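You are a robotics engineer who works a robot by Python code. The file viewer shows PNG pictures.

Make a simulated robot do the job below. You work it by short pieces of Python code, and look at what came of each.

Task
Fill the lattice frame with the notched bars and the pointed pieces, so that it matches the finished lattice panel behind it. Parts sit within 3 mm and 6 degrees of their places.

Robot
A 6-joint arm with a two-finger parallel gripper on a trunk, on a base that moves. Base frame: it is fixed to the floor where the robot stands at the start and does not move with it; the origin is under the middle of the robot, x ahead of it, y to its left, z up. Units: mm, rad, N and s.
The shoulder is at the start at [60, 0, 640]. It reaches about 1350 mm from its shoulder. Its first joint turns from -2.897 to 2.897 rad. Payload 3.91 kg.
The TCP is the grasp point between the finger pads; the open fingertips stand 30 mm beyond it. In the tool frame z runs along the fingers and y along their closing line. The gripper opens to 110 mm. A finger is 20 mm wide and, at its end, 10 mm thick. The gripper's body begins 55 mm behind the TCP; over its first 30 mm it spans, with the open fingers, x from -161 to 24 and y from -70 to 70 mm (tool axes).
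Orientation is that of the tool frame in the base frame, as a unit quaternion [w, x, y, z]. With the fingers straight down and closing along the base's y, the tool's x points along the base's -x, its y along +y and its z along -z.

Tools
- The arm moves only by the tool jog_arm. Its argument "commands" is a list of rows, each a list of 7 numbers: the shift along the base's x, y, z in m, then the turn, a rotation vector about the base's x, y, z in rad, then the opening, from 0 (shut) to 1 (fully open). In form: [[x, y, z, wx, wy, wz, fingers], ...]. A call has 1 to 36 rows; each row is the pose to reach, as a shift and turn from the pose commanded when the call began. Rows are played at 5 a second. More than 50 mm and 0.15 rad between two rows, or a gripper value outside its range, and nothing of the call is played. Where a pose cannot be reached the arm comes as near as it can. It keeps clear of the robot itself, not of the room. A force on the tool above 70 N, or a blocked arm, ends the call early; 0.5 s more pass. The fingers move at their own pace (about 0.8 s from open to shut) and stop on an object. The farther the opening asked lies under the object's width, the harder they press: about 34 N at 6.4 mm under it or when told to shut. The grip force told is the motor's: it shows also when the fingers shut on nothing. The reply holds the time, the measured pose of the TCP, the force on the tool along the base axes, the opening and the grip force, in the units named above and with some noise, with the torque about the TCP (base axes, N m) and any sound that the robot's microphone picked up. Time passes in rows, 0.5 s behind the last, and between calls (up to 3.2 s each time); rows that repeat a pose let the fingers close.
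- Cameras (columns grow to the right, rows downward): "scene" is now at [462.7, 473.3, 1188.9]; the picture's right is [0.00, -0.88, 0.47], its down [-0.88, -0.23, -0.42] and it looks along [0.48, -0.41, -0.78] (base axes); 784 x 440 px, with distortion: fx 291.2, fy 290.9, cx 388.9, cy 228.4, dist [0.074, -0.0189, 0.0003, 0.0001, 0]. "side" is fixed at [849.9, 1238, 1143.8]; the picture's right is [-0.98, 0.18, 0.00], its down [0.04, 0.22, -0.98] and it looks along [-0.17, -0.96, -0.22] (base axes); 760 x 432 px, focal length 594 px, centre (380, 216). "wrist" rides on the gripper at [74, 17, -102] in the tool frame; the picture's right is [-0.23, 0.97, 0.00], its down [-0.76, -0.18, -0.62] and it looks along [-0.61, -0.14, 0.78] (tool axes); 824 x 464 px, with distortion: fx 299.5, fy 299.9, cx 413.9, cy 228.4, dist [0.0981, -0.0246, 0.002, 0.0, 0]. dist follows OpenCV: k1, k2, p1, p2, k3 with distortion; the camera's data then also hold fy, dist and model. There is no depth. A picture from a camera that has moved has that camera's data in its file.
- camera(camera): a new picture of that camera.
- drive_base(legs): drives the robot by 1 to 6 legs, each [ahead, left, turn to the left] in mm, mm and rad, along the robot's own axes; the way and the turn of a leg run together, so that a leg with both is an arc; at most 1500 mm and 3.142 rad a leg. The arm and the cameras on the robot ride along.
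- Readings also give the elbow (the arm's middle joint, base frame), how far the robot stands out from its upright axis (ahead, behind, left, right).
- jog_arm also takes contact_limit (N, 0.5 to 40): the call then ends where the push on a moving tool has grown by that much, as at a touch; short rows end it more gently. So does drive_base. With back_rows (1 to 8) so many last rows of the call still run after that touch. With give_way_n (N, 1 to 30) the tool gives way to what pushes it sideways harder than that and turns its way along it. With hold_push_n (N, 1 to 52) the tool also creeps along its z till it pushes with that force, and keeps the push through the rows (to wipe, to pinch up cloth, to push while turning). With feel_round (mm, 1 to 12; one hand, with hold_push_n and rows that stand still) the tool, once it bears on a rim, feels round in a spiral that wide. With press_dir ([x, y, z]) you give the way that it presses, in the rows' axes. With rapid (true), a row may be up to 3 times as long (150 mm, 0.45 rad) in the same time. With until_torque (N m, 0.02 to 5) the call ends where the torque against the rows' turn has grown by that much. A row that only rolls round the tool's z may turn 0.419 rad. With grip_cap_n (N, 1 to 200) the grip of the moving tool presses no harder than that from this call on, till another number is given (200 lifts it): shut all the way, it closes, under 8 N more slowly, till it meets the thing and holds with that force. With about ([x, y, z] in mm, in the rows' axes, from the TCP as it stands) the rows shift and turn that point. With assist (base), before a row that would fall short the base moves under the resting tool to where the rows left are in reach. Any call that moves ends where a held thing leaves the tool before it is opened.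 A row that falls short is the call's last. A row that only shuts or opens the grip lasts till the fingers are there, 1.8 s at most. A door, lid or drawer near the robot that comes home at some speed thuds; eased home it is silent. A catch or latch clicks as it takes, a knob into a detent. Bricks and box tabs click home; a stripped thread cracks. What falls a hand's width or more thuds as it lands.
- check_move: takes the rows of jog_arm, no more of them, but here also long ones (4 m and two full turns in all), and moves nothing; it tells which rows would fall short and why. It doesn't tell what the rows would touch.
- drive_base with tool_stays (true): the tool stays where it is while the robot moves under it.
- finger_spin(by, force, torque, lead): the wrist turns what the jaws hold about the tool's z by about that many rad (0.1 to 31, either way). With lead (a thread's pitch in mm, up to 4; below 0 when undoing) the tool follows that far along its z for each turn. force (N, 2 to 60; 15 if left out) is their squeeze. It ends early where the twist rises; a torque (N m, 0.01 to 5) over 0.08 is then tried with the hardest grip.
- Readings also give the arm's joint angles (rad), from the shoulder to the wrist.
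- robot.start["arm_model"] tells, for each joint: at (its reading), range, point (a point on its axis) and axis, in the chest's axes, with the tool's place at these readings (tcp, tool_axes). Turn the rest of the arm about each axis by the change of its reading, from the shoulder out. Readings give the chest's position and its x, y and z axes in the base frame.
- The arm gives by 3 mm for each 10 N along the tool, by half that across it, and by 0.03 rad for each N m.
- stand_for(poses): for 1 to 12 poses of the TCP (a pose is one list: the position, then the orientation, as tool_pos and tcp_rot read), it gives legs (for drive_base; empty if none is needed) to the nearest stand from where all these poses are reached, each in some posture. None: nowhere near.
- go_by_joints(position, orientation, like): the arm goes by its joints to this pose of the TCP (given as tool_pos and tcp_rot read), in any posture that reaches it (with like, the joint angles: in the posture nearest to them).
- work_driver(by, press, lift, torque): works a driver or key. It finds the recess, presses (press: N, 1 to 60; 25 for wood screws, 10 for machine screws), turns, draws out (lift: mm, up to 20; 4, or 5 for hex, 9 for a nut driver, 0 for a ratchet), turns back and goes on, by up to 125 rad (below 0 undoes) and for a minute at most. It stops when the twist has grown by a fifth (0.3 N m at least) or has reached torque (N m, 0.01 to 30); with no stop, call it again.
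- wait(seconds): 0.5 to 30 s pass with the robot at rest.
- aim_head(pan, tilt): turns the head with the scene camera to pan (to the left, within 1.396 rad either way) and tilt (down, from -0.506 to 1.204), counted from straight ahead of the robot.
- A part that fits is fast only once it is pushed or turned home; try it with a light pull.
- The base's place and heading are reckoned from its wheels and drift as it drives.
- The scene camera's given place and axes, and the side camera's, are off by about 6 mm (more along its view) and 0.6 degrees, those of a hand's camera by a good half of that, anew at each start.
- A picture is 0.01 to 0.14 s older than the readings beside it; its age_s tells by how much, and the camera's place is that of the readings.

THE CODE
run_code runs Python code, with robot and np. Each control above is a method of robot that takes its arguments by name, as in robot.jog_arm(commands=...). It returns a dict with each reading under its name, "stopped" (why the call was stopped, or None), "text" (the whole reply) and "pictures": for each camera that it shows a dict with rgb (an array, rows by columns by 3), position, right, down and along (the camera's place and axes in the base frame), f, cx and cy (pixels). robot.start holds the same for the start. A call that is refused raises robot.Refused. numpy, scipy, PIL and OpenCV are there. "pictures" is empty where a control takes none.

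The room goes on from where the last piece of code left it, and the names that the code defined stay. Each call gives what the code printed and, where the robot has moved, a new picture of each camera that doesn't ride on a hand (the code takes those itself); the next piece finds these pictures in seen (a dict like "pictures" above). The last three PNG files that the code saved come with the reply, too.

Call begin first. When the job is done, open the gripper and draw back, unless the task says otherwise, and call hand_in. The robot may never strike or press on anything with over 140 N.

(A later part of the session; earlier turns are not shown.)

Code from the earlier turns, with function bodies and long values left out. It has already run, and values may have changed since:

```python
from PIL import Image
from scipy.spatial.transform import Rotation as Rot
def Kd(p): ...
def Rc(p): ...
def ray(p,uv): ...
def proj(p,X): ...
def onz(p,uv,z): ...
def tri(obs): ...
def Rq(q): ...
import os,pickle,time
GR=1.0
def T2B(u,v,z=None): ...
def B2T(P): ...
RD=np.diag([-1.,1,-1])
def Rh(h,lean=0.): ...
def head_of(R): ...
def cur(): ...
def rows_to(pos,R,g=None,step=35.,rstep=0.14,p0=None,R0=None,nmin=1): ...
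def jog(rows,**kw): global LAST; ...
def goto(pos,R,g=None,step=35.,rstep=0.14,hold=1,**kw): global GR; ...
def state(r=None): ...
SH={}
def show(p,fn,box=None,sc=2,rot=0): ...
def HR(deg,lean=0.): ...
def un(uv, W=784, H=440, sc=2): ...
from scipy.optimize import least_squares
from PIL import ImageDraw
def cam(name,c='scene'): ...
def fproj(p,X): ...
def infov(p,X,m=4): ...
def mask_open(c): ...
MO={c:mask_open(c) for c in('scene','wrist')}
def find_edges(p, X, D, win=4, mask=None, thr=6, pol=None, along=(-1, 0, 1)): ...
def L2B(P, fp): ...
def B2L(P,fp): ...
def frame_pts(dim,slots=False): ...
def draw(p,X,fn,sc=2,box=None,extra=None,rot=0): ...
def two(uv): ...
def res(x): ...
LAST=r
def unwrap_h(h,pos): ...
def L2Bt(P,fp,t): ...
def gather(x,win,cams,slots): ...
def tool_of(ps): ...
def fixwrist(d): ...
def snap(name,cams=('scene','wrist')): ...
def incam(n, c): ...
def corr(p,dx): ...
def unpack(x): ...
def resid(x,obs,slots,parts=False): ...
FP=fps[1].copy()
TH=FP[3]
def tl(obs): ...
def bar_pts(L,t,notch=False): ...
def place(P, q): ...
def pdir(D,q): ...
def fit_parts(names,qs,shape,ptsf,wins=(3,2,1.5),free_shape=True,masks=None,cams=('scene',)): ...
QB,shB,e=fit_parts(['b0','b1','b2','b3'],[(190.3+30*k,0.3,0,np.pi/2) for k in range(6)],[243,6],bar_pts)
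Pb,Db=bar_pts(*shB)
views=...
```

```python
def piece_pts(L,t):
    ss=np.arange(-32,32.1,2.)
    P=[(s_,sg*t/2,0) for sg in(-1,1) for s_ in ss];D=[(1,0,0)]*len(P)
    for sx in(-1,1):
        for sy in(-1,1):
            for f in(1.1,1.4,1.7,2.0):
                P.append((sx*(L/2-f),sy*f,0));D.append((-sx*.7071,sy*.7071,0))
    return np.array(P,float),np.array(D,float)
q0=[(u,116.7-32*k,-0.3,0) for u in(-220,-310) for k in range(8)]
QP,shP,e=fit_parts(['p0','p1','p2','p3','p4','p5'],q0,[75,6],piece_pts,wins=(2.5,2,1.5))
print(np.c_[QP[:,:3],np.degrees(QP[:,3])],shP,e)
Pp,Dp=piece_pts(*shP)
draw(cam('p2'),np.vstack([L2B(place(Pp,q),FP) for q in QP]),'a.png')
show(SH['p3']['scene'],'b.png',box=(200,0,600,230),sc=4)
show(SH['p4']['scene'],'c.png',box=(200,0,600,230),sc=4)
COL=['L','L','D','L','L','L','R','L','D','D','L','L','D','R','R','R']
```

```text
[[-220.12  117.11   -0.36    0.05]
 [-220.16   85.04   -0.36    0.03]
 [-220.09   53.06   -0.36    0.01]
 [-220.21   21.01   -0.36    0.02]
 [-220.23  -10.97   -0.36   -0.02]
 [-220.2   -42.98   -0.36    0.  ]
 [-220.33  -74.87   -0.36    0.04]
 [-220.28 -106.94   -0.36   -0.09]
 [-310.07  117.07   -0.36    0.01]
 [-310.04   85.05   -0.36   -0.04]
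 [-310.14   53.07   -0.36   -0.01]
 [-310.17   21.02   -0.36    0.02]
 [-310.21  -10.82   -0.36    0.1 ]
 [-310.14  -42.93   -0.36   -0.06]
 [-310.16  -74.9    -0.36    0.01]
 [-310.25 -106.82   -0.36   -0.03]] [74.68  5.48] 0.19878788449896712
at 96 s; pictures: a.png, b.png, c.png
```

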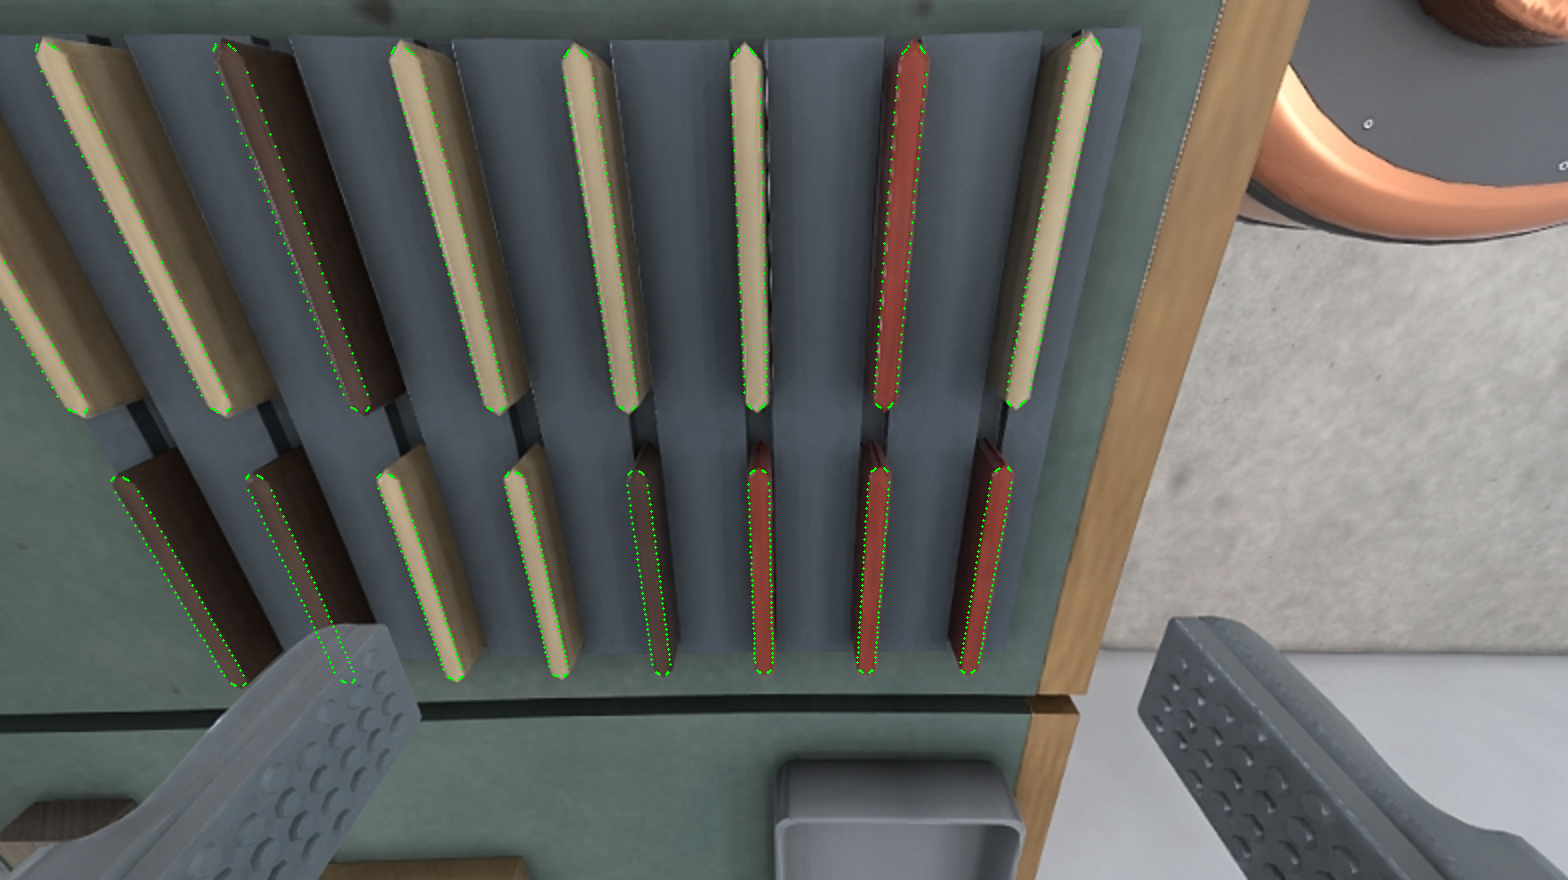

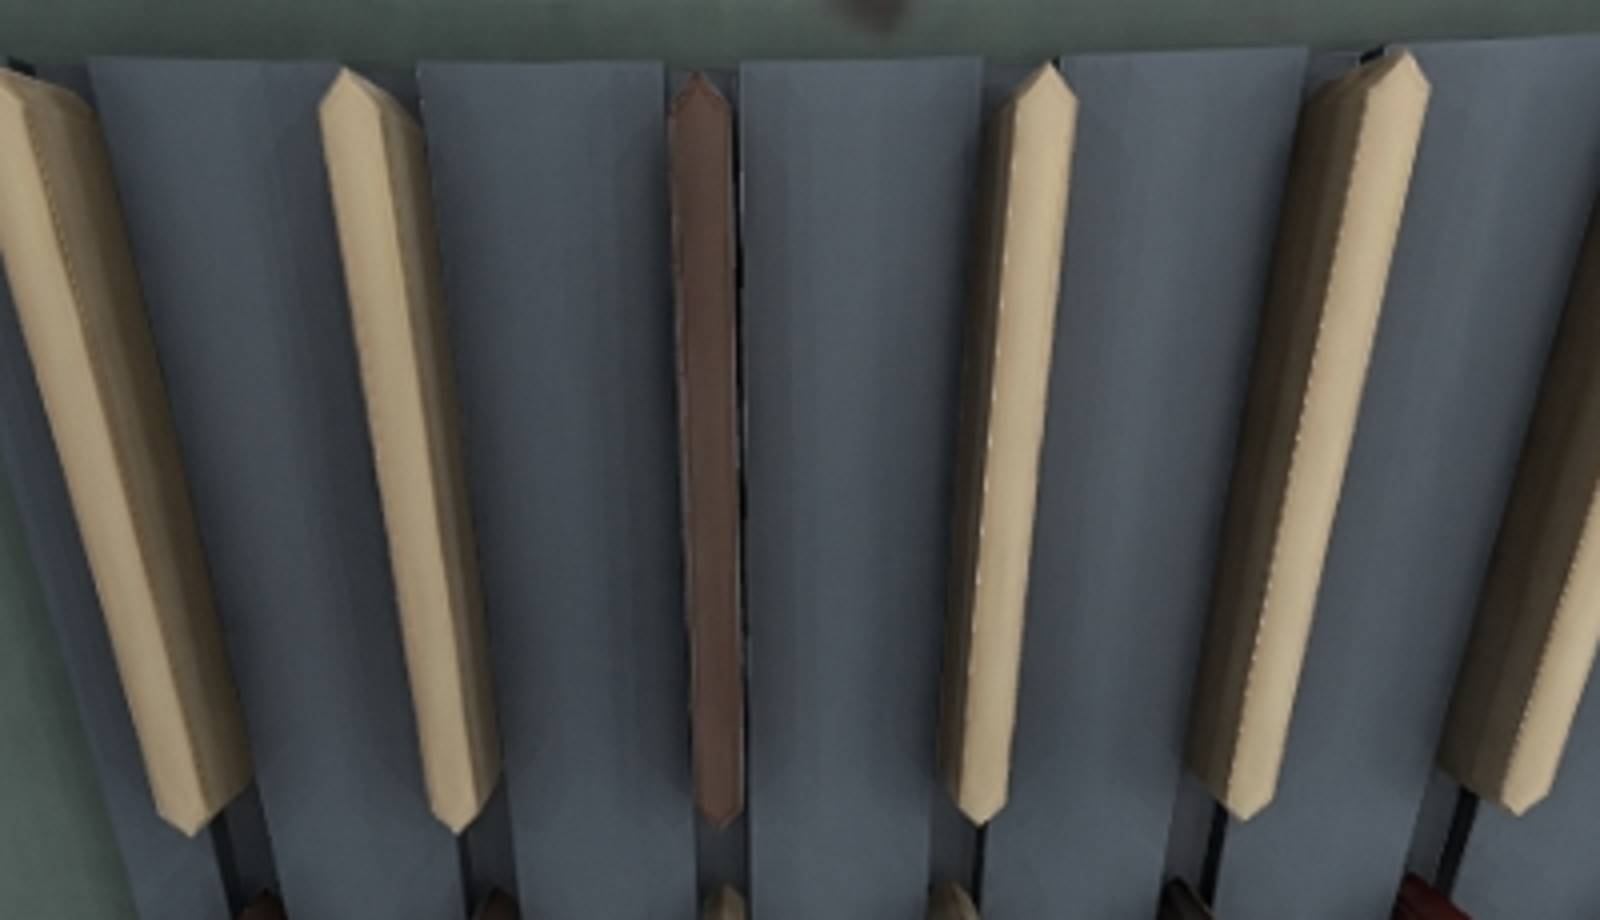

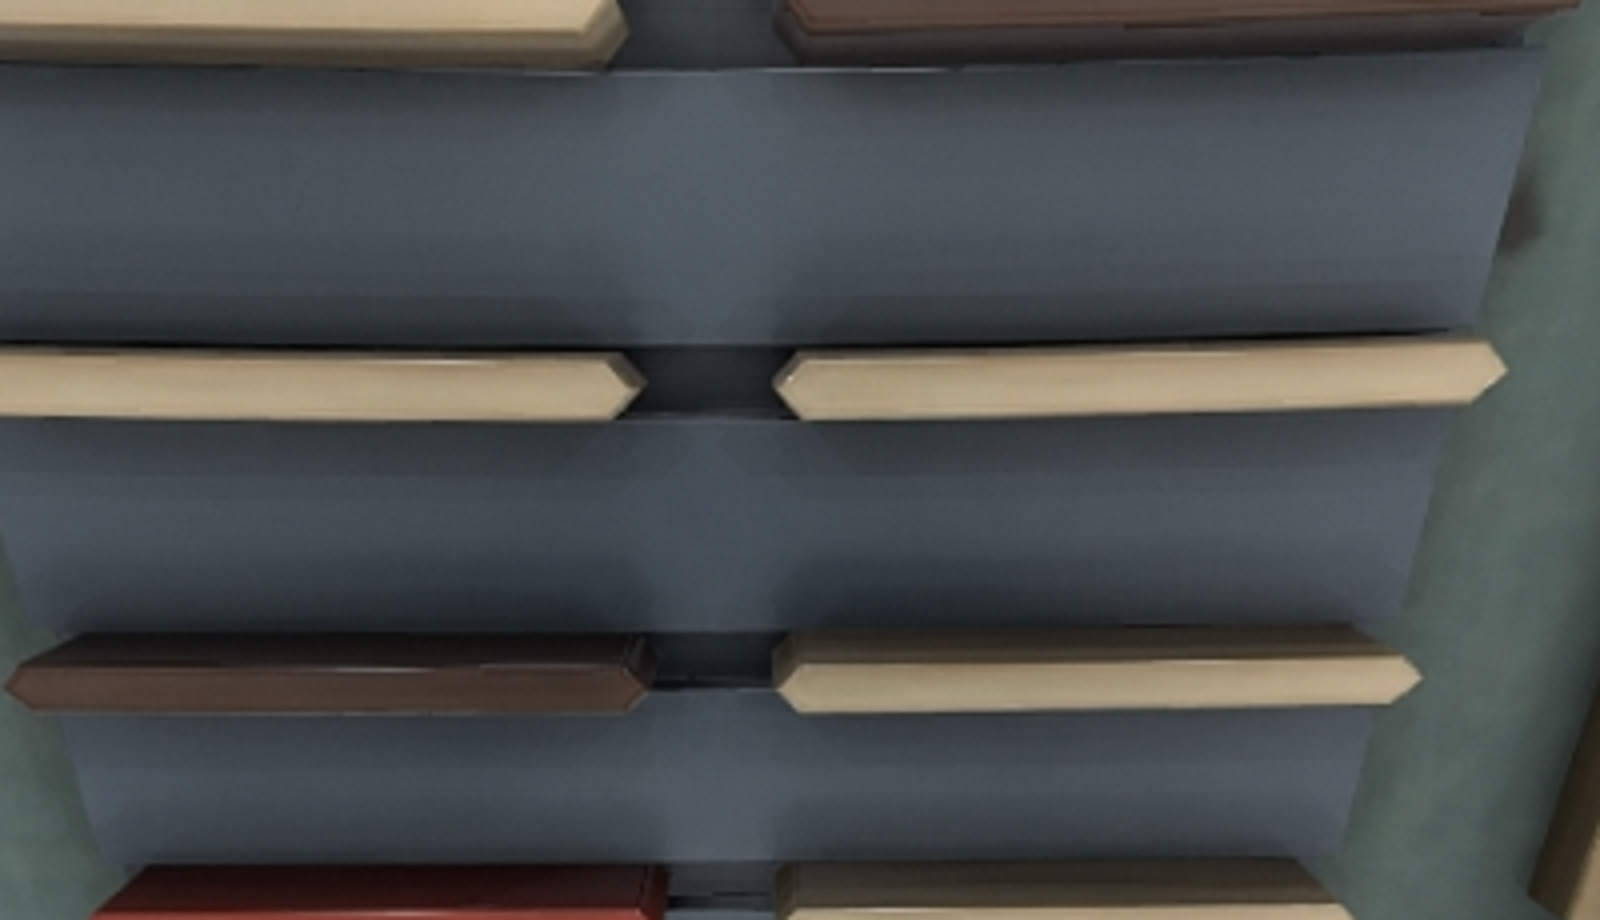

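```python
def cur():
    return tool_of(robot.camera(camera='scene')['pictures']['scene'])
def LB(u,v,z): return L2B(np.array([[u,v,z]],float),FP)[0]
RL=np.array([[np.sin(TH),np.cos(TH),0],[-np.cos(TH),np.sin(TH),0],[0,0,1.]])  # local->base
def err(pos,R):
    p,Rn=cur(); return np.array(pos)-p,Rot.from_matrix(R@Rn.T).as_rotvec()
def servo(pos,R,tp=0.15,tr=0.7e-3,n=6,verbose=False,gain=1.0,ttilt=2e-3,tz=0.4,**kw):
    for i in range(n+1):
        dp,dr=err(pos,R)
        if verbose: print('  err',RL.T@dp,RL.T@dr*1e3)
        if (np.hypot(*dp[:2])<tp and abs(dp[2])<tz and abs(dr[2])<tr and np.hypot(*dr[:2])<ttilt) or i==n: break
        assert np.linalg.norm(dp)<15 and np.linalg.norm(dr)<0.1
        row=list(gain*dp/1000)+list(gain*dr)+[GR]
        r=jog([row,row],**kw)
        if r['stopped']: break
    return RL.T@dp,RL.T@dr*1e3,i
r=goto(T2B(-250,-20,960),HR(0),g=16/110)
r=goto(T2B(190,-20,960),HR(0))
r=goto(LB(190,0,70),HR(0)); state()
print(servo(LB(190,0,70),HR(0),verbose=True))
for z in (60,55,50,45):
    goto(LB(190,0,z),HR(0)); dp,dr=err(LB(190,0,z),HR(0)); print(z,RL.T@dp,RL.T@dr*1e3)
state()
d=snap('t0');draw(cam('t0'),np.vstack([L2B(place(Pb,q),FP) for q in QB]),'a.png');draw(cam('t0','wrist'),np.vstack([L2B(place(Pb,q),FP) for q in QB]),'b.png')
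```

```text
T [191.06  -0.99 872.  ] h_rel -0.1 z-axis [-0.002, 0.001, -1.0] F [1.0, -0.6, 0.2] w 16.3 gf 0.0 q [1.124, 0.01, 0.0, 1.927, -0.002, 1.204, -0.367] t 103.4
  err [-0.7   0.73  0.19] [1.74 1.38 2.58]
  err [-0.75 -0.55  0.52] [1.34 1.34 2.57]
  err [-0.05 -0.85  0.85] [ 2.33 -7.38 -6.32]
  err [ 0.27  0.31 -0.87] [-5.18  1.23  2.33]
  err [-0.98 -0.5  -0.42] [5.   1.09 2.3 ]
  err [ 0.17 -0.36 -0.06] [-2.25  1.32  2.32]
  err [ 0.08 -0.83  0.65] [-0.71  1.21 -6.42]
(array([ 0.08, -0.83,  0.65]), array([-0.71,  1.21, -6.42]), 6)
60 [0.08 1.01 0.17] [0.54 1.26 2.33]
55 [-0.02  0.38  0.05] [0.74 1.22 2.2 ]
50 [ 0.86 -0.15 -0.05] [0.87 1.32 2.06]
45 [-0.62  0.65  0.67] [ 2.1  -7.95 -6.6 ]
T [191.58  -0.37 847.1 ] h_rel 0.3 z-axis [0.003, 0.007, -1.0] F [0.2, 0.3, -0.6] w 16.3 gf 0.1 q [1.126, 0.024, 0.0, 1.96, 0.007, 1.161, -0.382] t 109.1
at 109 s; pictures: scene, side, a.png, b.png
```

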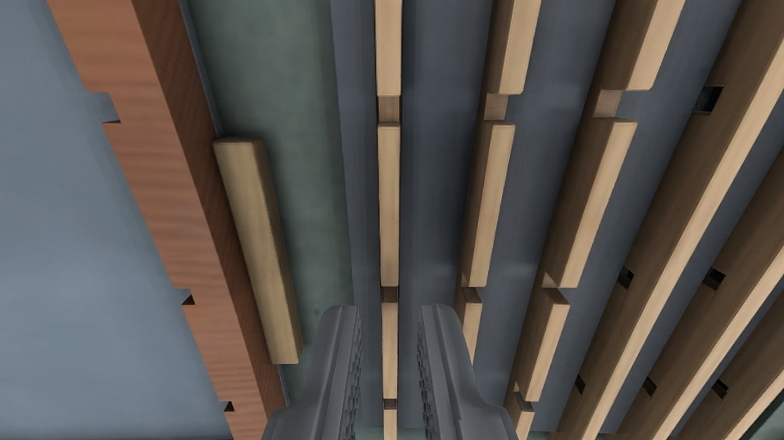

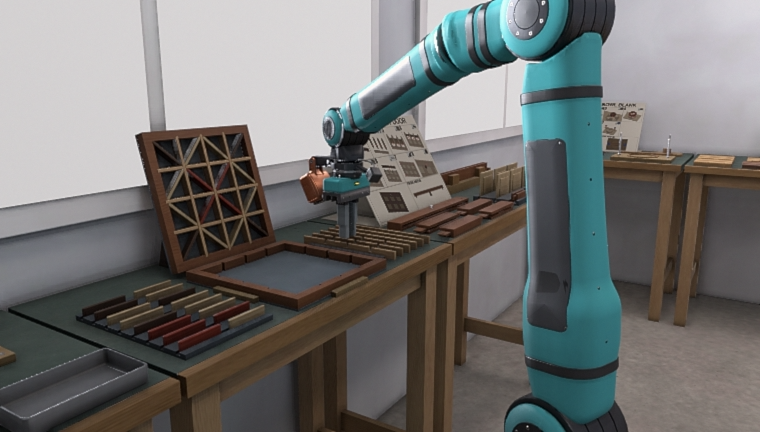

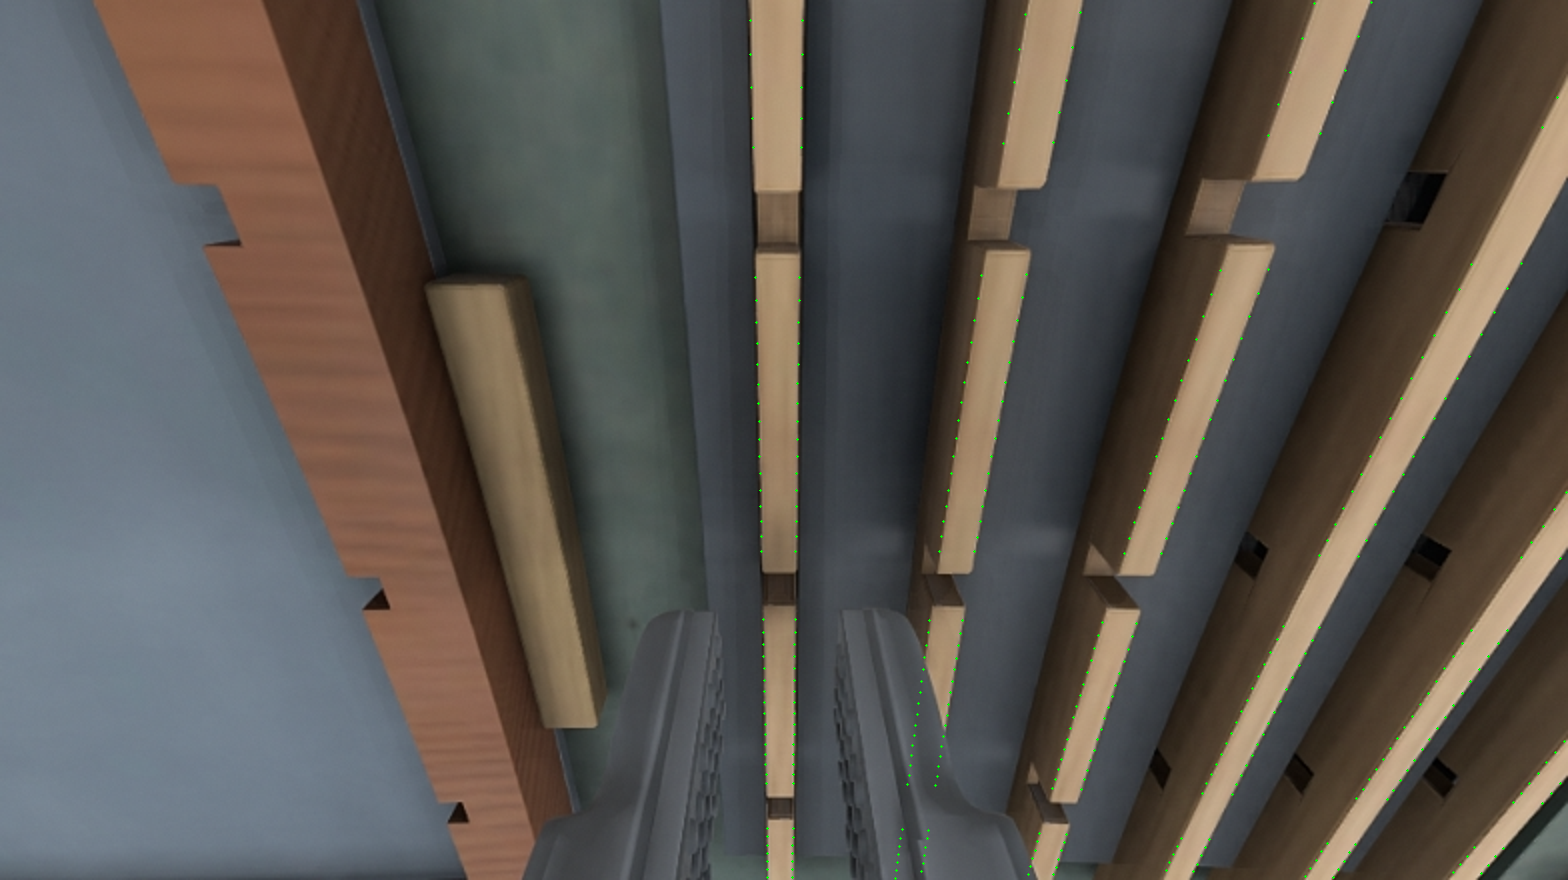

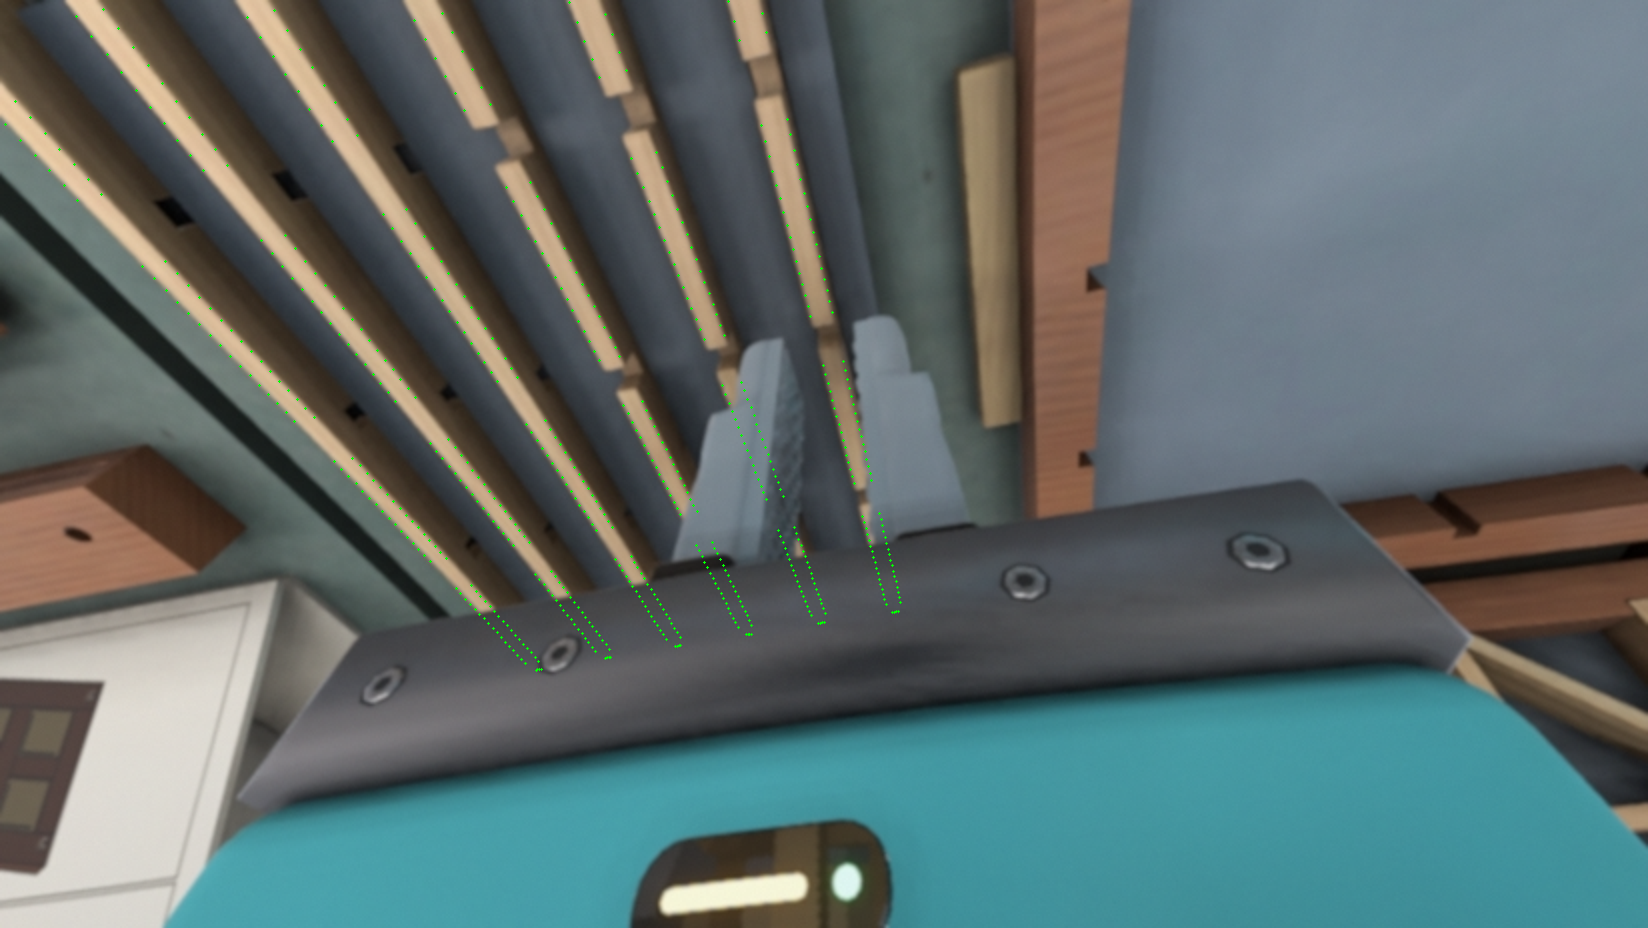

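```python
r=goto(LB(100,0,90),HR(0))
AM=robot.start['arm_model']; JI=[0,1,3,4,5,6]
def fk(q):
    T=np.eye(4)
    for j,qq in zip(JI,q):
        a=np.array(AM['axis'][j]);a/=np.linalg.norm(a);pt=np.array(AM['point'][j])
        R=Rot.from_rotvec(a*(qq-AM['at'][j])).as_matrix();M=np.eye(4);M[:3,:3]=R;M[:3,3]=pt-R@pt;T=T@M
    R0=np.array(AM['tool_axes']).T;u,_,vt=np.linalg.svd(R0);R0=u@vt
    C=np.array(LAST['chest axes']).T;u,_,vt=np.linalg.svd(C);C=u@vt
    return np.array(LAST['chest position'])+C@(T[:3,:3]@np.array(AM['tcp'])+T[:3,3]),C@T[:3,:3]@R0
def qnow(): return np.array(LAST['joint angles'])[JI]
def jac(q):
    p,R=fk(q);J=np.zeros((6,6))
    for i in range(6):
        qq=q.copy();qq[i]+=1e-5;p2,R2=fk(qq);J[:3,i]=(p2-p)/1e-2;J[3:,i]=Rot.from_matrix(R2@R.T).as_rotvec()/1e-5
    return J  # mm per mrad, mrad per mrad
q=qnow();print(fk(q)[0],cur()[0]);J=jac(q);print(np.vstack([RL.T@J[:3],RL.T@J[3:]]))
p0,R0=cur();cum=np.zeros(6)
def dq_now():
    p,R=cur();return np.linalg.solve(J,np.r_[p-p0,Rot.from_matrix(R@R0.T).as_rotvec()*1e3])
t0=time.time()
st=np.array([0.3,0.3,0.3,1,1,1.])
for k in [1]*14+[-1]*16:
    d=J@(st*k);cum+=st*k
    row=list(d/1000)+[GR];r=jog([row])
    print(cum,dq_now(),r['joint angles'])
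print(time.time()-t0,r['time'])
```

```text
[773.01  75.3  894.68] [774.19  75.92 894.13]
[[ 0.54  0.05 -0.07 -0.19 -0.04  0.  ]
 [-0.12  0.25 -0.33  0.04 -0.2   0.  ]
 [-0.   -0.56 -0.53 -0.   -0.    0.  ]
 [-0.   -0.98 -0.98  0.2  -0.98  0.  ]
 [-0.    0.21  0.21  0.93  0.21  0.  ]
 [-1.    0.    0.   -0.33 -0.   -1.  ]]
[0.3 0.3 0.3 1.  1.  1. ] [ 2.52 -0.28  0.32  2.75  0.11 -3.22] [0.967, -0.042, 0.0, 1.941, -0.003, 1.236, -0.209]
[0.6 0.6 0.6 2.  2.  2. ] [ 2.88 -1.56  2.09  2.74 -0.79 -3.63] [0.967, -0.044, 0.0, 1.943, -0.002, 1.234, -0.211]
[0.9 0.9 0.9 3.  3.  3. ] [ 3.34 -2.52  3.85  2.72 -1.63 -4.09] [0.967, -0.044, 0.0, 1.944, -0.003, 1.234, -0.211]
[1.2 1.2 1.2 4.  4.  4. ] [ 7.4  -1.39  4.35 11.66 -0.05 -2.17] [0.972, -0.042, 0.0, 1.946, 0.007, 1.236, -0.209]
[1.5 1.5 1.5 5.  5.  5. ] [ 7.26 -0.66  4.5  11.46 -0.72 -2.02] [0.972, -0.042, 0.0, 1.946, 0.007, 1.236, -0.209]
[1.8 1.8 1.8 6.  6.  6. ] [ 6.64  2.38  2.38  9.26  8.14 -0.85] [0.97, -0.038, 0.0, 1.944, 0.003, 1.244, -0.208]
[2.1 2.1 2.1 7.  7.  7. ] [ 6.66  2.08  2.3   9.23  8.59 -0.83] [0.97, -0.038, 0.0, 1.944, 0.003, 1.244, -0.208]
[2.4 2.4 2.4 8.  8.  8. ] [ 6.93  0.72  4.12  9.32  7.96 -0.99] [0.97, -0.04, 0.0, 1.944, 0.003, 1.243, -0.208]
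[2.7 2.7 2.7 9.  9.  9. ] [ 7.02  0.94  4.05  9.28  7.97 -1.07] [0.972, -0.04, 0.0, 1.946, 0.003, 1.243, -0.208]
[ 3.  3.  3. 10. 10. 10.] [6.84 2.06 3.65 9.07 8.63 7.08] [0.97, -0.038, 0.0, 1.944, 0.003, 1.244, -0.201]
[ 3.3  3.3  3.3 11.  11.  11. ] [10.77  1.79  4.73 17.84 10.49  1.56] [0.976, -0.04, 0.0, 1.946, 0.012, 1.246, -0.206]
[ 3.6  3.6  3.6 12.  12.  12. ] [ 8.93  0.38  6.74 17.77 10.12  2.72] [0.974, -0.04, 0.0, 1.948, 0.012, 1.246, -0.204]
[ 3.9  3.9  3.9 13.  13.  13. ] [ 9.05  0.6   6.67 17.86 10.14  2.63] [0.974, -0.04, 0.0, 1.948, 0.012, 1.246, -0.204]
[ 4.2  4.2  4.2 14.  14.  14. ] [ 9.15  0.79  6.66 17.85 10.01  2.57] [0.974, -0.04, 0.0, 1.948, 0.012, 1.246, -0.204]
[ 3.9  3.9  3.9 13.  13.  13. ] [ 8.95  1.25  6.74 17.81  9.49  2.77] [0.974, -0.04, 0.0, 1.948, 0.012, 1.244, -0.204]
[ 3.6  3.6  3.6 12.  12.  12. ] [ 9.02  1.79  6.72 17.84  9.14  2.72] [0.974, -0.04, 0.0, 1.948, 0.012, 1.244, -0.204]
[ 3.3  3.3  3.3 11.  11.  11. ] [10.88  2.14  5.25 18.03 10.13  0.97] [0.976, -0.038, 0.0, 1.946, 0.012, 1.246, -0.206]
[ 3.  3.  3. 10. 10. 10.] [10.9   2.24  4.03 17.86 11.16  0.84] [0.976, -0.038, 0.0, 1.946, 0.012, 1.246, -0.206]
[2.7 2.7 2.7 9.  9.  9. ] [10.75  2.36  3.89 17.83 11.28  1.  ] [0.976, -0.038, 0.0, 1.944, 0.012, 1.246, -0.206]
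[2.4 2.4 2.4 8.  8.  8. ] [5.25 0.19 4.5  9.99 4.91 0.38] [0.97, -0.04, 0.0, 1.946, 0.005, 1.241, -0.206]
[2.1 2.1 2.1 7.  7.  7. ] [ 7.97 -1.31  4.89 10.42  4.89 -2.26] [0.972, -0.042, 0.0, 1.946, 0.005, 1.241, -0.209]
[1.8 1.8 1.8 6.  6.  6. ] [ 7.64 -0.97  4.89 10.21  4.76 -2.11] [0.972, -0.042, 0.0, 1.946, 0.005, 1.241, -0.209]
[1.5 1.5 1.5 5.  5.  5. ] [ 7.28  2.24  3.16 10.18  3.83 -1.72] [0.972, -0.04, 0.0, 1.944, 0.005, 1.239, -0.209]
[1.2 1.2 1.2 4.  4.  4. ] [ 6.65  1.71  1.9  10.28  5.11 -1.13] [0.97, -0.04, 0.0, 1.943, 0.005, 1.241, -0.208]
[0.9 0.9 0.9 3.  3.  3. ] [ 6.74  1.86  1.74 10.25  5.18 -1.15] [0.97, -0.04, 0.0, 1.943, 0.005, 1.241, -0.208]
[0.6 0.6 0.6 2.  2.  2. ] [ 3.39 -1.99  4.04  2.67 -2.37 -4.16] [0.969, -0.044, 0.0, 1.944, -0.003, 1.234, -0.211]
[0.3 0.3 0.3 1.  1.  1. ] [ 3.6  -1.56  4.15  2.63 -2.79 -4.44] [0.969, -0.044, 0.0, 1.946, -0.003, 1.232, -0.211]
[0. 0. 0. 0. 0. 0.] [ 3.56 -1.56  3.    2.71 -1.54 -4.3 ] [0.969, -0.044, 0.0, 1.944, -0.002, 1.234, -0.211]
[-0.3 -0.3 -0.3 -1.  -1.  -1. ] [ 3.57 -1.59  2.85  2.73 -1.33 -4.35] [0.969, -0.044, 0.0, 1.944, -0.002, 1.234, -0.211]
[-0.6 -0.6 -0.6 -2.  -2.  -2. ] [ 5.52 -1.04  1.13  2.89 -0.05 -6.17] [0.97, -0.042, 0.0, 1.943, -0.002, 1.236, -0.213]
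38.854742765426636 123.6
at 124 s; pictures: scene, side
```

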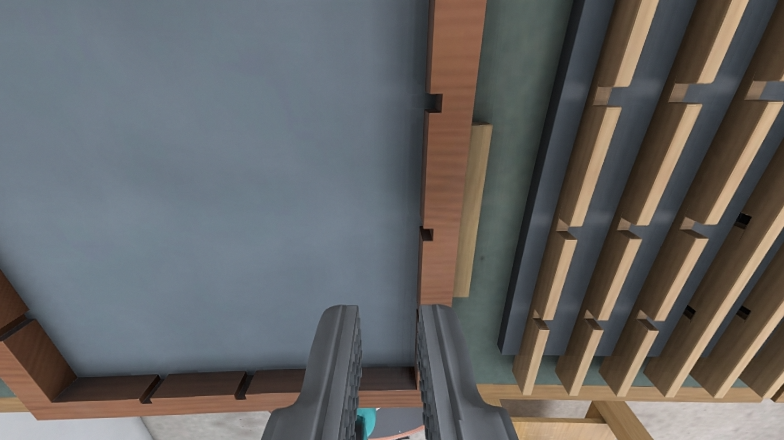

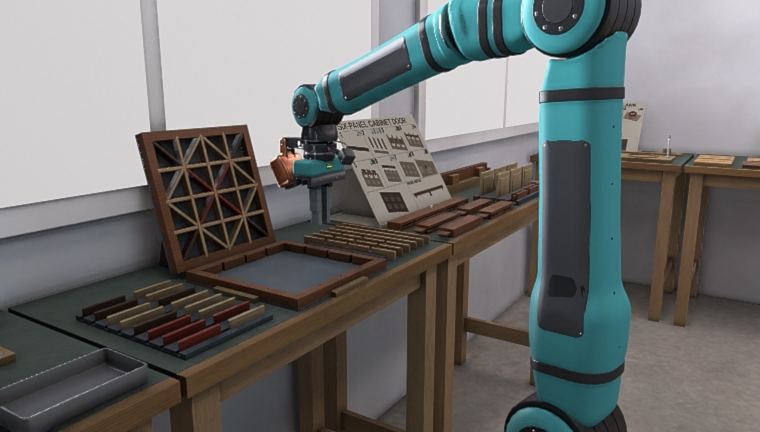

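```python
def pr(tag=''):
    p,R=cur(); rv=Rot.from_matrix(R@RD.T)
    print(tag,p,'euler',rv.as_euler('xyz')*1e3,'rotvec',rv.as_rotvec()*1e3); return p,R
pr('start')
for ax,stp,n in ((0,0.25e-3,9),(2,0.25e-3,6),(5,2e-3,11),(3,2e-3,9)):
    for k in range(n):
        row=[0]*6+[GR];row[ax]=stp;jog([row]);pr('ax%d %.2f'%(ax,(k+1)*stp*1e3))
```

```text
start [771.78  74.99 894.1 ] euler [  -3.55   -3.29 -742.26] rotvec [  -4.61   -1.82 -742.26]
ax0 0.25 [771.87  74.99 894.1 ] euler [  -3.67   -3.29 -742.19] rotvec [  -4.72   -1.78 -742.2 ]
ax0 0.50 [773.55  74.88 893.52] euler [  -3.85   -2.97 -741.96] rotvec [  -4.78   -1.41 -741.96]
ax0 0.75 [773.46  74.87 893.7 ] euler [  -3.75   -3.29 -741.99] rotvec [  -4.79   -1.75 -742.  ]
ax0 1.00 [773.37  74.88 893.69] euler [  -3.73   -3.41 -742.11] rotvec [  -4.82   -1.86 -742.11]
ax0 1.25 [773.37  74.88 893.69] euler [  -3.75   -3.39 -742.14] rotvec [  -4.83   -1.84 -742.14]
ax0 1.50 [773.37  74.88 893.69] euler [  -3.75   -3.39 -742.14] rotvec [  -4.83   -1.84 -742.14]
ax0 1.75 [773.57  74.78 894.39] euler [  -3.7    -3.44 -742.12] rotvec [  -4.81   -1.9  -742.13]
ax0 2.00 [773.57  74.68 894.29] euler [  -3.75   -3.39 -742.14] rotvec [  -4.83   -1.84 -742.14]
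ax0 2.25 [773.57  74.68 894.29] euler [  -3.75   -3.39 -742.14] rotvec [  -4.83   -1.84 -742.14]
ax2 0.25 [773.57  74.68 894.29] euler [  -3.72   -3.39 -742.08] rotvec [  -4.8    -1.85 -742.08]
ax2 0.50 [773.57  74.68 894.29] euler [  -3.75   -3.39 -742.14] rotvec [  -4.83   -1.84 -742.14]
ax2 0.75 [773.57  74.68 894.39] euler [  -3.75   -3.39 -742.14] rotvec [  -4.83   -1.84 -742.14]
ax2 1.00 [773.67  74.58 894.98] euler [  -3.7    -3.48 -742.12] rotvec [  -4.82   -1.95 -742.13]
ax2 1.25 [773.67  74.58 894.99] euler [  -3.75   -3.39 -742.14] rotvec [  -4.83   -1.84 -742.14]
ax2 1.50 [773.67  74.58 894.99] euler [  -3.75   -3.39 -742.14] rotvec [  -4.83   -1.84 -742.14]
ax5 2.00 [774.56  75.17 895.59] euler [  -3.89   -3.38 -741.94] rotvec [  -4.97   -1.78 -741.95]
ax5 4.00 [774.57  75.11 895.44] euler [  -4.04  -10.46 -733.62] rotvec [  -7.7    -8.5  -733.63]
ax5 6.00 [774.57  75.08 895.32] euler [  -3.96  -10.86 -733.13] rotvec [  -7.76   -8.92 -733.14]
ax5 8.00 [774.57  75.09 895.32] euler [  -3.94  -10.77 -733.24] rotvec [  -7.71   -8.84 -733.26]
ax5 10.00 [774.57  75.09 895.23] euler [  -3.87  -10.68 -733.17] rotvec [  -7.61   -8.78 -733.19]
ax5 12.00 [773.94  75.68 896.01] euler [  -3.85   -9.34 -723.98] rotvec [  -7.06   -7.53 -724.  ]
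ax5 14.00 [773.36  74.61 895.62] euler [  -3.65   -9.17 -724.4 ] rotvec [  -6.81   -7.45 -724.41]
ax5 16.00 [774.26  75.3  895.22] euler [  -4.03   -9.24 -724.43] rotvec [  -7.2    -7.38 -724.44]
ax5 18.00 [774.16  75.2  895.22] euler [  -3.91   -9.21 -724.38] rotvec [  -7.08   -7.39 -724.4 ]
ax5 20.00 [774.16  75.21 895.22] euler [  -3.81   -9.2  -724.48] rotvec [  -6.98   -7.41 -724.49]
ax5 22.00 [774.29  75.05 894.81] euler [  -3.76   -7.79 -716.35] rotvec [  -6.39   -6.1  -716.36]
ax3 2.00 [774.26  75.03 894.81] euler [  -3.79   -7.72 -715.74] rotvec [  -6.39   -6.03 -715.75]
ax3 4.00 [774.36  75.02 894.91] euler [  -3.75   -7.79 -715.72] rotvec [  -6.37   -6.12 -715.73]
ax3 6.00 [774.26  75.02 894.91] euler [  -3.75   -7.84 -715.72] rotvec [  -6.39   -6.16 -715.73]
ax3 8.00 [774.36  75.02 894.91] euler [  -3.75   -7.77 -715.72] rotvec [  -6.37   -6.1  -715.73]
ax3 10.00 [773.83  74.89 894.24] euler [   5.19    2.18 -716.17] rotvec [   5.75    0.22 -716.17]
ax3 12.00 [773.72  75.08 894.55] euler [   5.19    2.21 -715.95] rotvec [   5.76    0.25 -715.95]
ax3 14.00 [773.8   75.07 894.55] euler [   5.07    2.3  -715.8 ] rotvec [   5.67    0.39 -715.8 ]
ax3 16.00 [773.9   74.86 895.15] euler [   5.      2.21 -715.75] rotvec [   5.58    0.33 -715.76]
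ax3 18.00 [773.9   74.87 895.15] euler [   5.04    2.34 -715.78] rotvec [   5.66    0.43 -715.79]
at 136 s; pictures: scene, side
```

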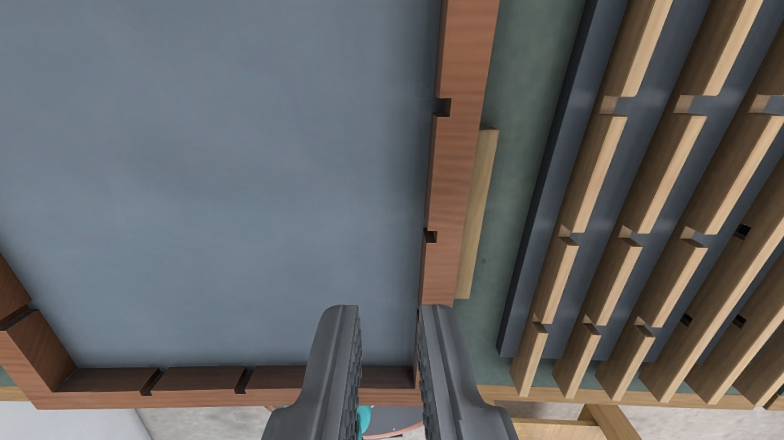

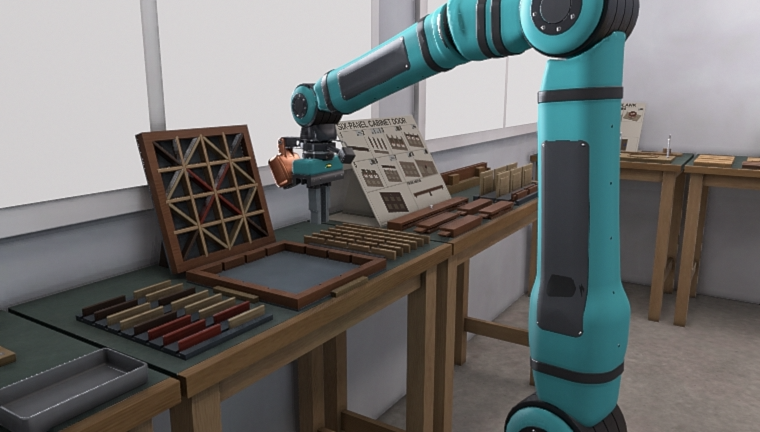

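```python
def step(dx=0,dy=0,dz=0,rx=0,ry=0,rz=0,n=1,**kw):
    row=[dx/1e3,dy/1e3,dz/1e3,rx/1e3,ry/1e3,rz/1e3,GR];return jog([row]*n,**kw)
def pr(tag=''):
    p,R=cur(); rv=Rot.from_matrix(R@RD.T)
    print(tag,p,'euler',rv.as_euler('xyz')*1e3,'rd',LAST['tool_pos']); return p,R
for k in range(3): step();pr('zero')
for k in range(4):
    step(dz=-3);pr('down');step(dz=3);pr('up  ')
for k in range(14):
    step(dz=-1);pr('z-%d'%(k+1))
for k in range(10):
    step(dx=1);pr('x+%d'%(k+1))
```

```text
zero [773.9   74.87 895.16] euler [   5.01    2.35 -715.75] rd [773.3, 75.9, 895.3]
zero [773.9   74.87 895.15] euler [   5.04    2.34 -715.78] rd [773.3, 75.9, 895.3]
zero [773.9   74.86 895.15] euler [   4.97    2.32 -715.7 ] rd [773.3, 75.9, 895.3]
down [774.79  75.46 892.47] euler [   4.96    2.55 -715.58] rd [774.1, 76.0, 892.8]
up   [774.11  75.86 894.82] euler [   4.92    1.85 -715.8 ] rd [773.9, 76.2, 894.8]
down [774.4   75.48 891.87] euler [   5.08    2.64 -715.8 ] rd [774.8, 75.3, 892.0]
up   [774.71  74.96 895.24] euler [   4.94    2.04 -715.77] rd [774.8, 74.3, 894.6]
down [774.89  74.78 892.68] euler [   5.15    2.79 -715.77] rd [774.9, 75.0, 892.0]
up   [774.22  73.77 895.53] euler [   5.07    1.87 -715.92] rd [773.9, 73.5, 896.5]
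down [774.39  74.88 892.38] euler [   5.07    2.69 -715.75] rd [773.7, 74.3, 892.7]
up   [774.51  74.66 895.13] euler [   4.94    1.99 -715.73] rd [774.8, 75.0, 895.5]
z-1 [774.5   74.66 895.05] euler [   5.      2.21 -715.75] rd [774.8, 75.0, 895.4]
z-2 [773.9   75.07 893.35] euler [   5.03    2.28 -715.78] rd [773.0, 75.7, 894.5]
z-3 [774.1   74.87 892.86] euler [   5.09    2.45 -715.77] rd [773.2, 75.5, 894.0]
z-4 [774.19  74.68 891.48] euler [   5.1     2.66 -715.76] rd [774.7, 74.8, 891.9]
z-5 [774.2   74.67 891.46] euler [   5.06    2.48 -715.75] rd [774.7, 74.8, 891.9]
z-6 [774.4   74.47 890.07] euler [   5.04    2.54 -715.78] rd [774.9, 74.1, 890.1]
z-7 [773.71  74.97 888.75] euler [   4.97    2.22 -715.85] rd [772.5, 74.6, 888.9]
z-8 [773.8   74.87 888.65] euler [   4.98    2.23 -715.78] rd [772.5, 74.5, 888.8]
z-9 [773.41  74.96 886.74] euler [   4.98    2.07 -715.78] rd [772.3, 74.7, 886.9]
z-10 [774.29  75.45 886.35] euler [   4.87    2.31 -715.56] rd [773.8, 75.6, 886.8]
z-11 [774.3   75.27 884.35] euler [   5.04    2.34 -715.78] rd [775.6, 75.8, 884.1]
z-12 [774.2   75.36 884.44] euler [   4.97    2.18 -715.74] rd [775.6, 75.9, 884.2]
z-13 [773.6   75.67 882.25] euler [   5.03    2.23 -715.78] rd [774.0, 75.8, 882.4]
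z-14 [773.9   75.37 882.05] euler [   4.98    2.23 -715.78] rd [774.3, 75.5, 882.3]
x+1 [774.89  75.75 881.46] euler [   4.84    2.34 -715.55] rd [774.5, 75.9, 881.3]
x+2 [775.79  74.87 880.97] euler [   5.05    2.58 -715.67] rd [774.9, 76.0, 880.7]
x+3 [776.69  75.45 880.66] euler [   4.86    2.43 -715.52] rd [776.6, 75.9, 881.1]
x+4 [778.29  75.35 881.26] euler [   4.86    2.43 -715.52] rd [777.1, 75.3, 882.1]
x+5 [778.3   75.36 881.25] euler [   4.99    2.31 -715.63] rd [777.0, 75.3, 882.1]
x+6 [779.89  75.26 881.86] euler [   4.86    2.46 -715.6 ] rd [780.6, 74.5, 882.9]
x+7 [781.39  75.16 881.56] euler [   4.86    2.46 -715.67] rd [781.5, 75.2, 881.8]
x+8 [782.3   74.27 881.17] euler [   5.06    2.53 -715.71] rd [780.9, 74.0, 881.3]
x+9 [783.    74.86 881.75] euler [   4.89    2.22 -715.68] rd [783.5, 73.6, 882.6]
x+10 [784.    73.77 881.97] euler [   5.06    2.53 -715.75] rd [782.6, 73.4, 880.5]
at 153 s; pictures: scene, side
```

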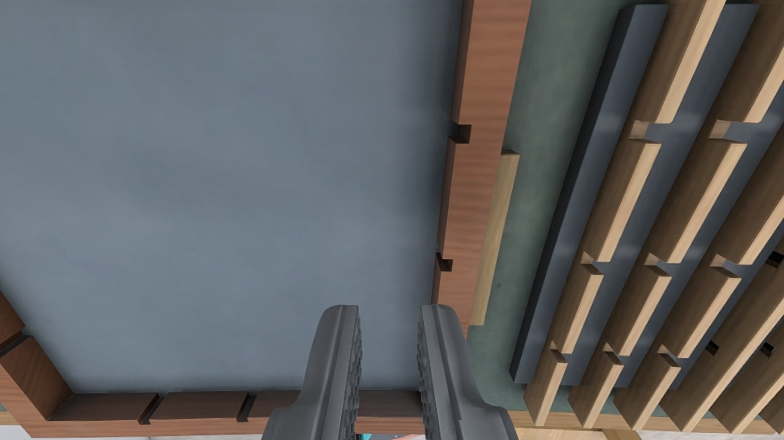

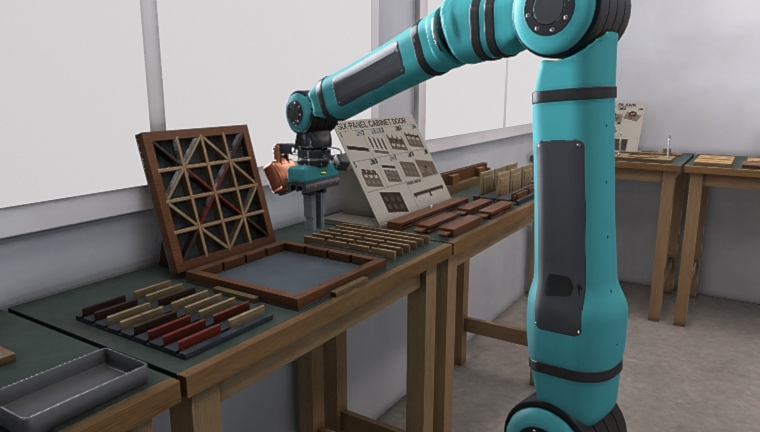

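```python
CMDp=cur()[0].copy(); CMDR=Rot.from_euler('xyz',[7.4e-3,3.2e-3,-718.5e-3]).as_matrix()@RD
def cmd(pos,R=None,n=2,**kw):
    global CMDp,CMDR
    R=CMDR if R is None else R
    row=list((np.array(pos)-CMDp)/1e3)+list(Rot.from_matrix(R@CMDR.T).as_rotvec())+[GR]
    r=jog([row]*n,**kw); CMDp=np.array(pos,float);CMDR=R.copy(); return r
HG=Rh(np.radians(-42.5))
rng=np.random.default_rng(0);base=CMDp.copy();dat=[]
for k in range(48):
    c=base+np.r_[rng.uniform(-1.5,1.5,2),(k%2)*4+rng.uniform(-1,1)]
    cmd(c,HG);p,R=cur();dat.append(np.r_[c,p,Rot.from_matrix(R@RD.T).as_euler('xyz')*1e3])
dat=np.array(dat);print((dat[:,3:6]-dat[:,:3]).mean(0),(dat[:,3:6]-dat[:,:3]).std(0),dat[:,6:].mean(0),dat[:,6:].std(0))
import matplotlib;matplotlib.use('Agg');import matplotlib.pyplot as plt
fig,ax=plt.subplots(2,3,figsize=(15,9))
for i in range(3): ax[0,i].plot(dat[:,i],dat[:,3+i],'.');ax[0,i].grid();ax[1,i].plot(dat[:,3+i]-dat[:,i],'.-')
fig.savefig('a.png')
```

```text
[ 0.57  1.12 -0.64] [0.47 0.4  0.42] [  -3.68    3.78 -741.96] [0.11 0.19 0.13]
Traceback (most recent call last):
  File "code26", line 14, in <module>
    import matplotlib;matplotlib.use('Agg');import matplotlib.pyplot as plt
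    ^^^^^^^^^^^^^^^^^
ModuleNotFoundError: No module named 'matplotlib'
at 182 s; pictures: scene, side
```

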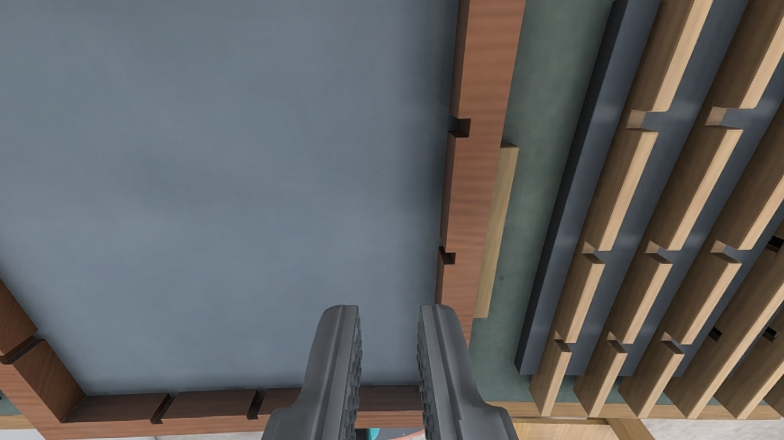

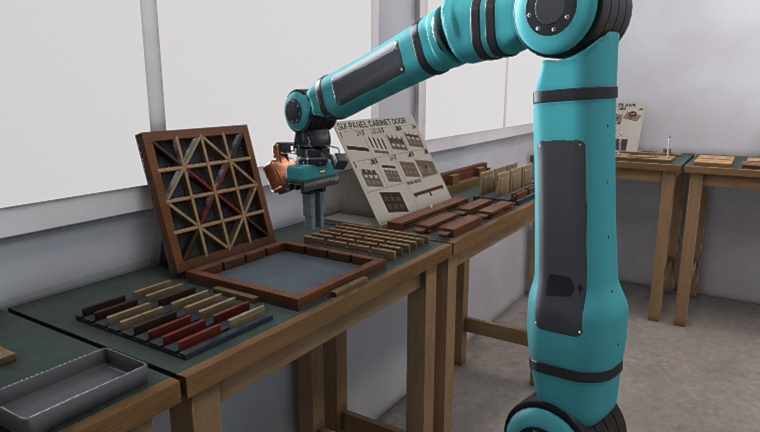

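```python
im=Image.new('RGB',(1500,1000),'white');dr=ImageDraw.Draw(im)
for i in range(3):
    for k in range(-4,5):
        dr.line((i*500+250+k*55,10,i*500+250+k*55,490),fill=(220,220,220));dr.line((i*500+10,250+k*55,i*500+490,250+k*55),fill=(220,220,220))
    c0=np.round(dat[:,i].mean());a0=np.round(dat[:,3+i].mean())
    for d in dat:
        X=i*500+250+(d[i]-c0)*55;Y=250-(d[3+i]-a0)*55;dr.ellipse((X-3,Y-3,X+3,Y+3),fill='blue')
    e=dat[:,3+i]-dat[:,i];e-=e.mean()
    dr.line([(i*500+10+k*10,750-v*150) for k,v in enumerate(e)],fill='red');dr.line((i*500+10,750,i*500+490,750),fill='gray')
im.save('a.png')
e=dat[:,3:6]-dat[:,:3];print(np.corrcoef(np.c_[e[1:],e[:-1],np.diff(dat[:,:3],axis=0)].T)[:3])
```

```text
[[ 1.   -0.19 -0.24  0.41 -0.22 -0.2  -0.16  0.12 -0.22]
 [-0.19  1.    0.23 -0.27  0.38  0.41 -0.06 -0.06  0.15]
 [-0.24  0.23  1.   -0.32  0.38  0.39  0.13  0.12 -0.3 ]]
at 182 s; pictures: a.png
```

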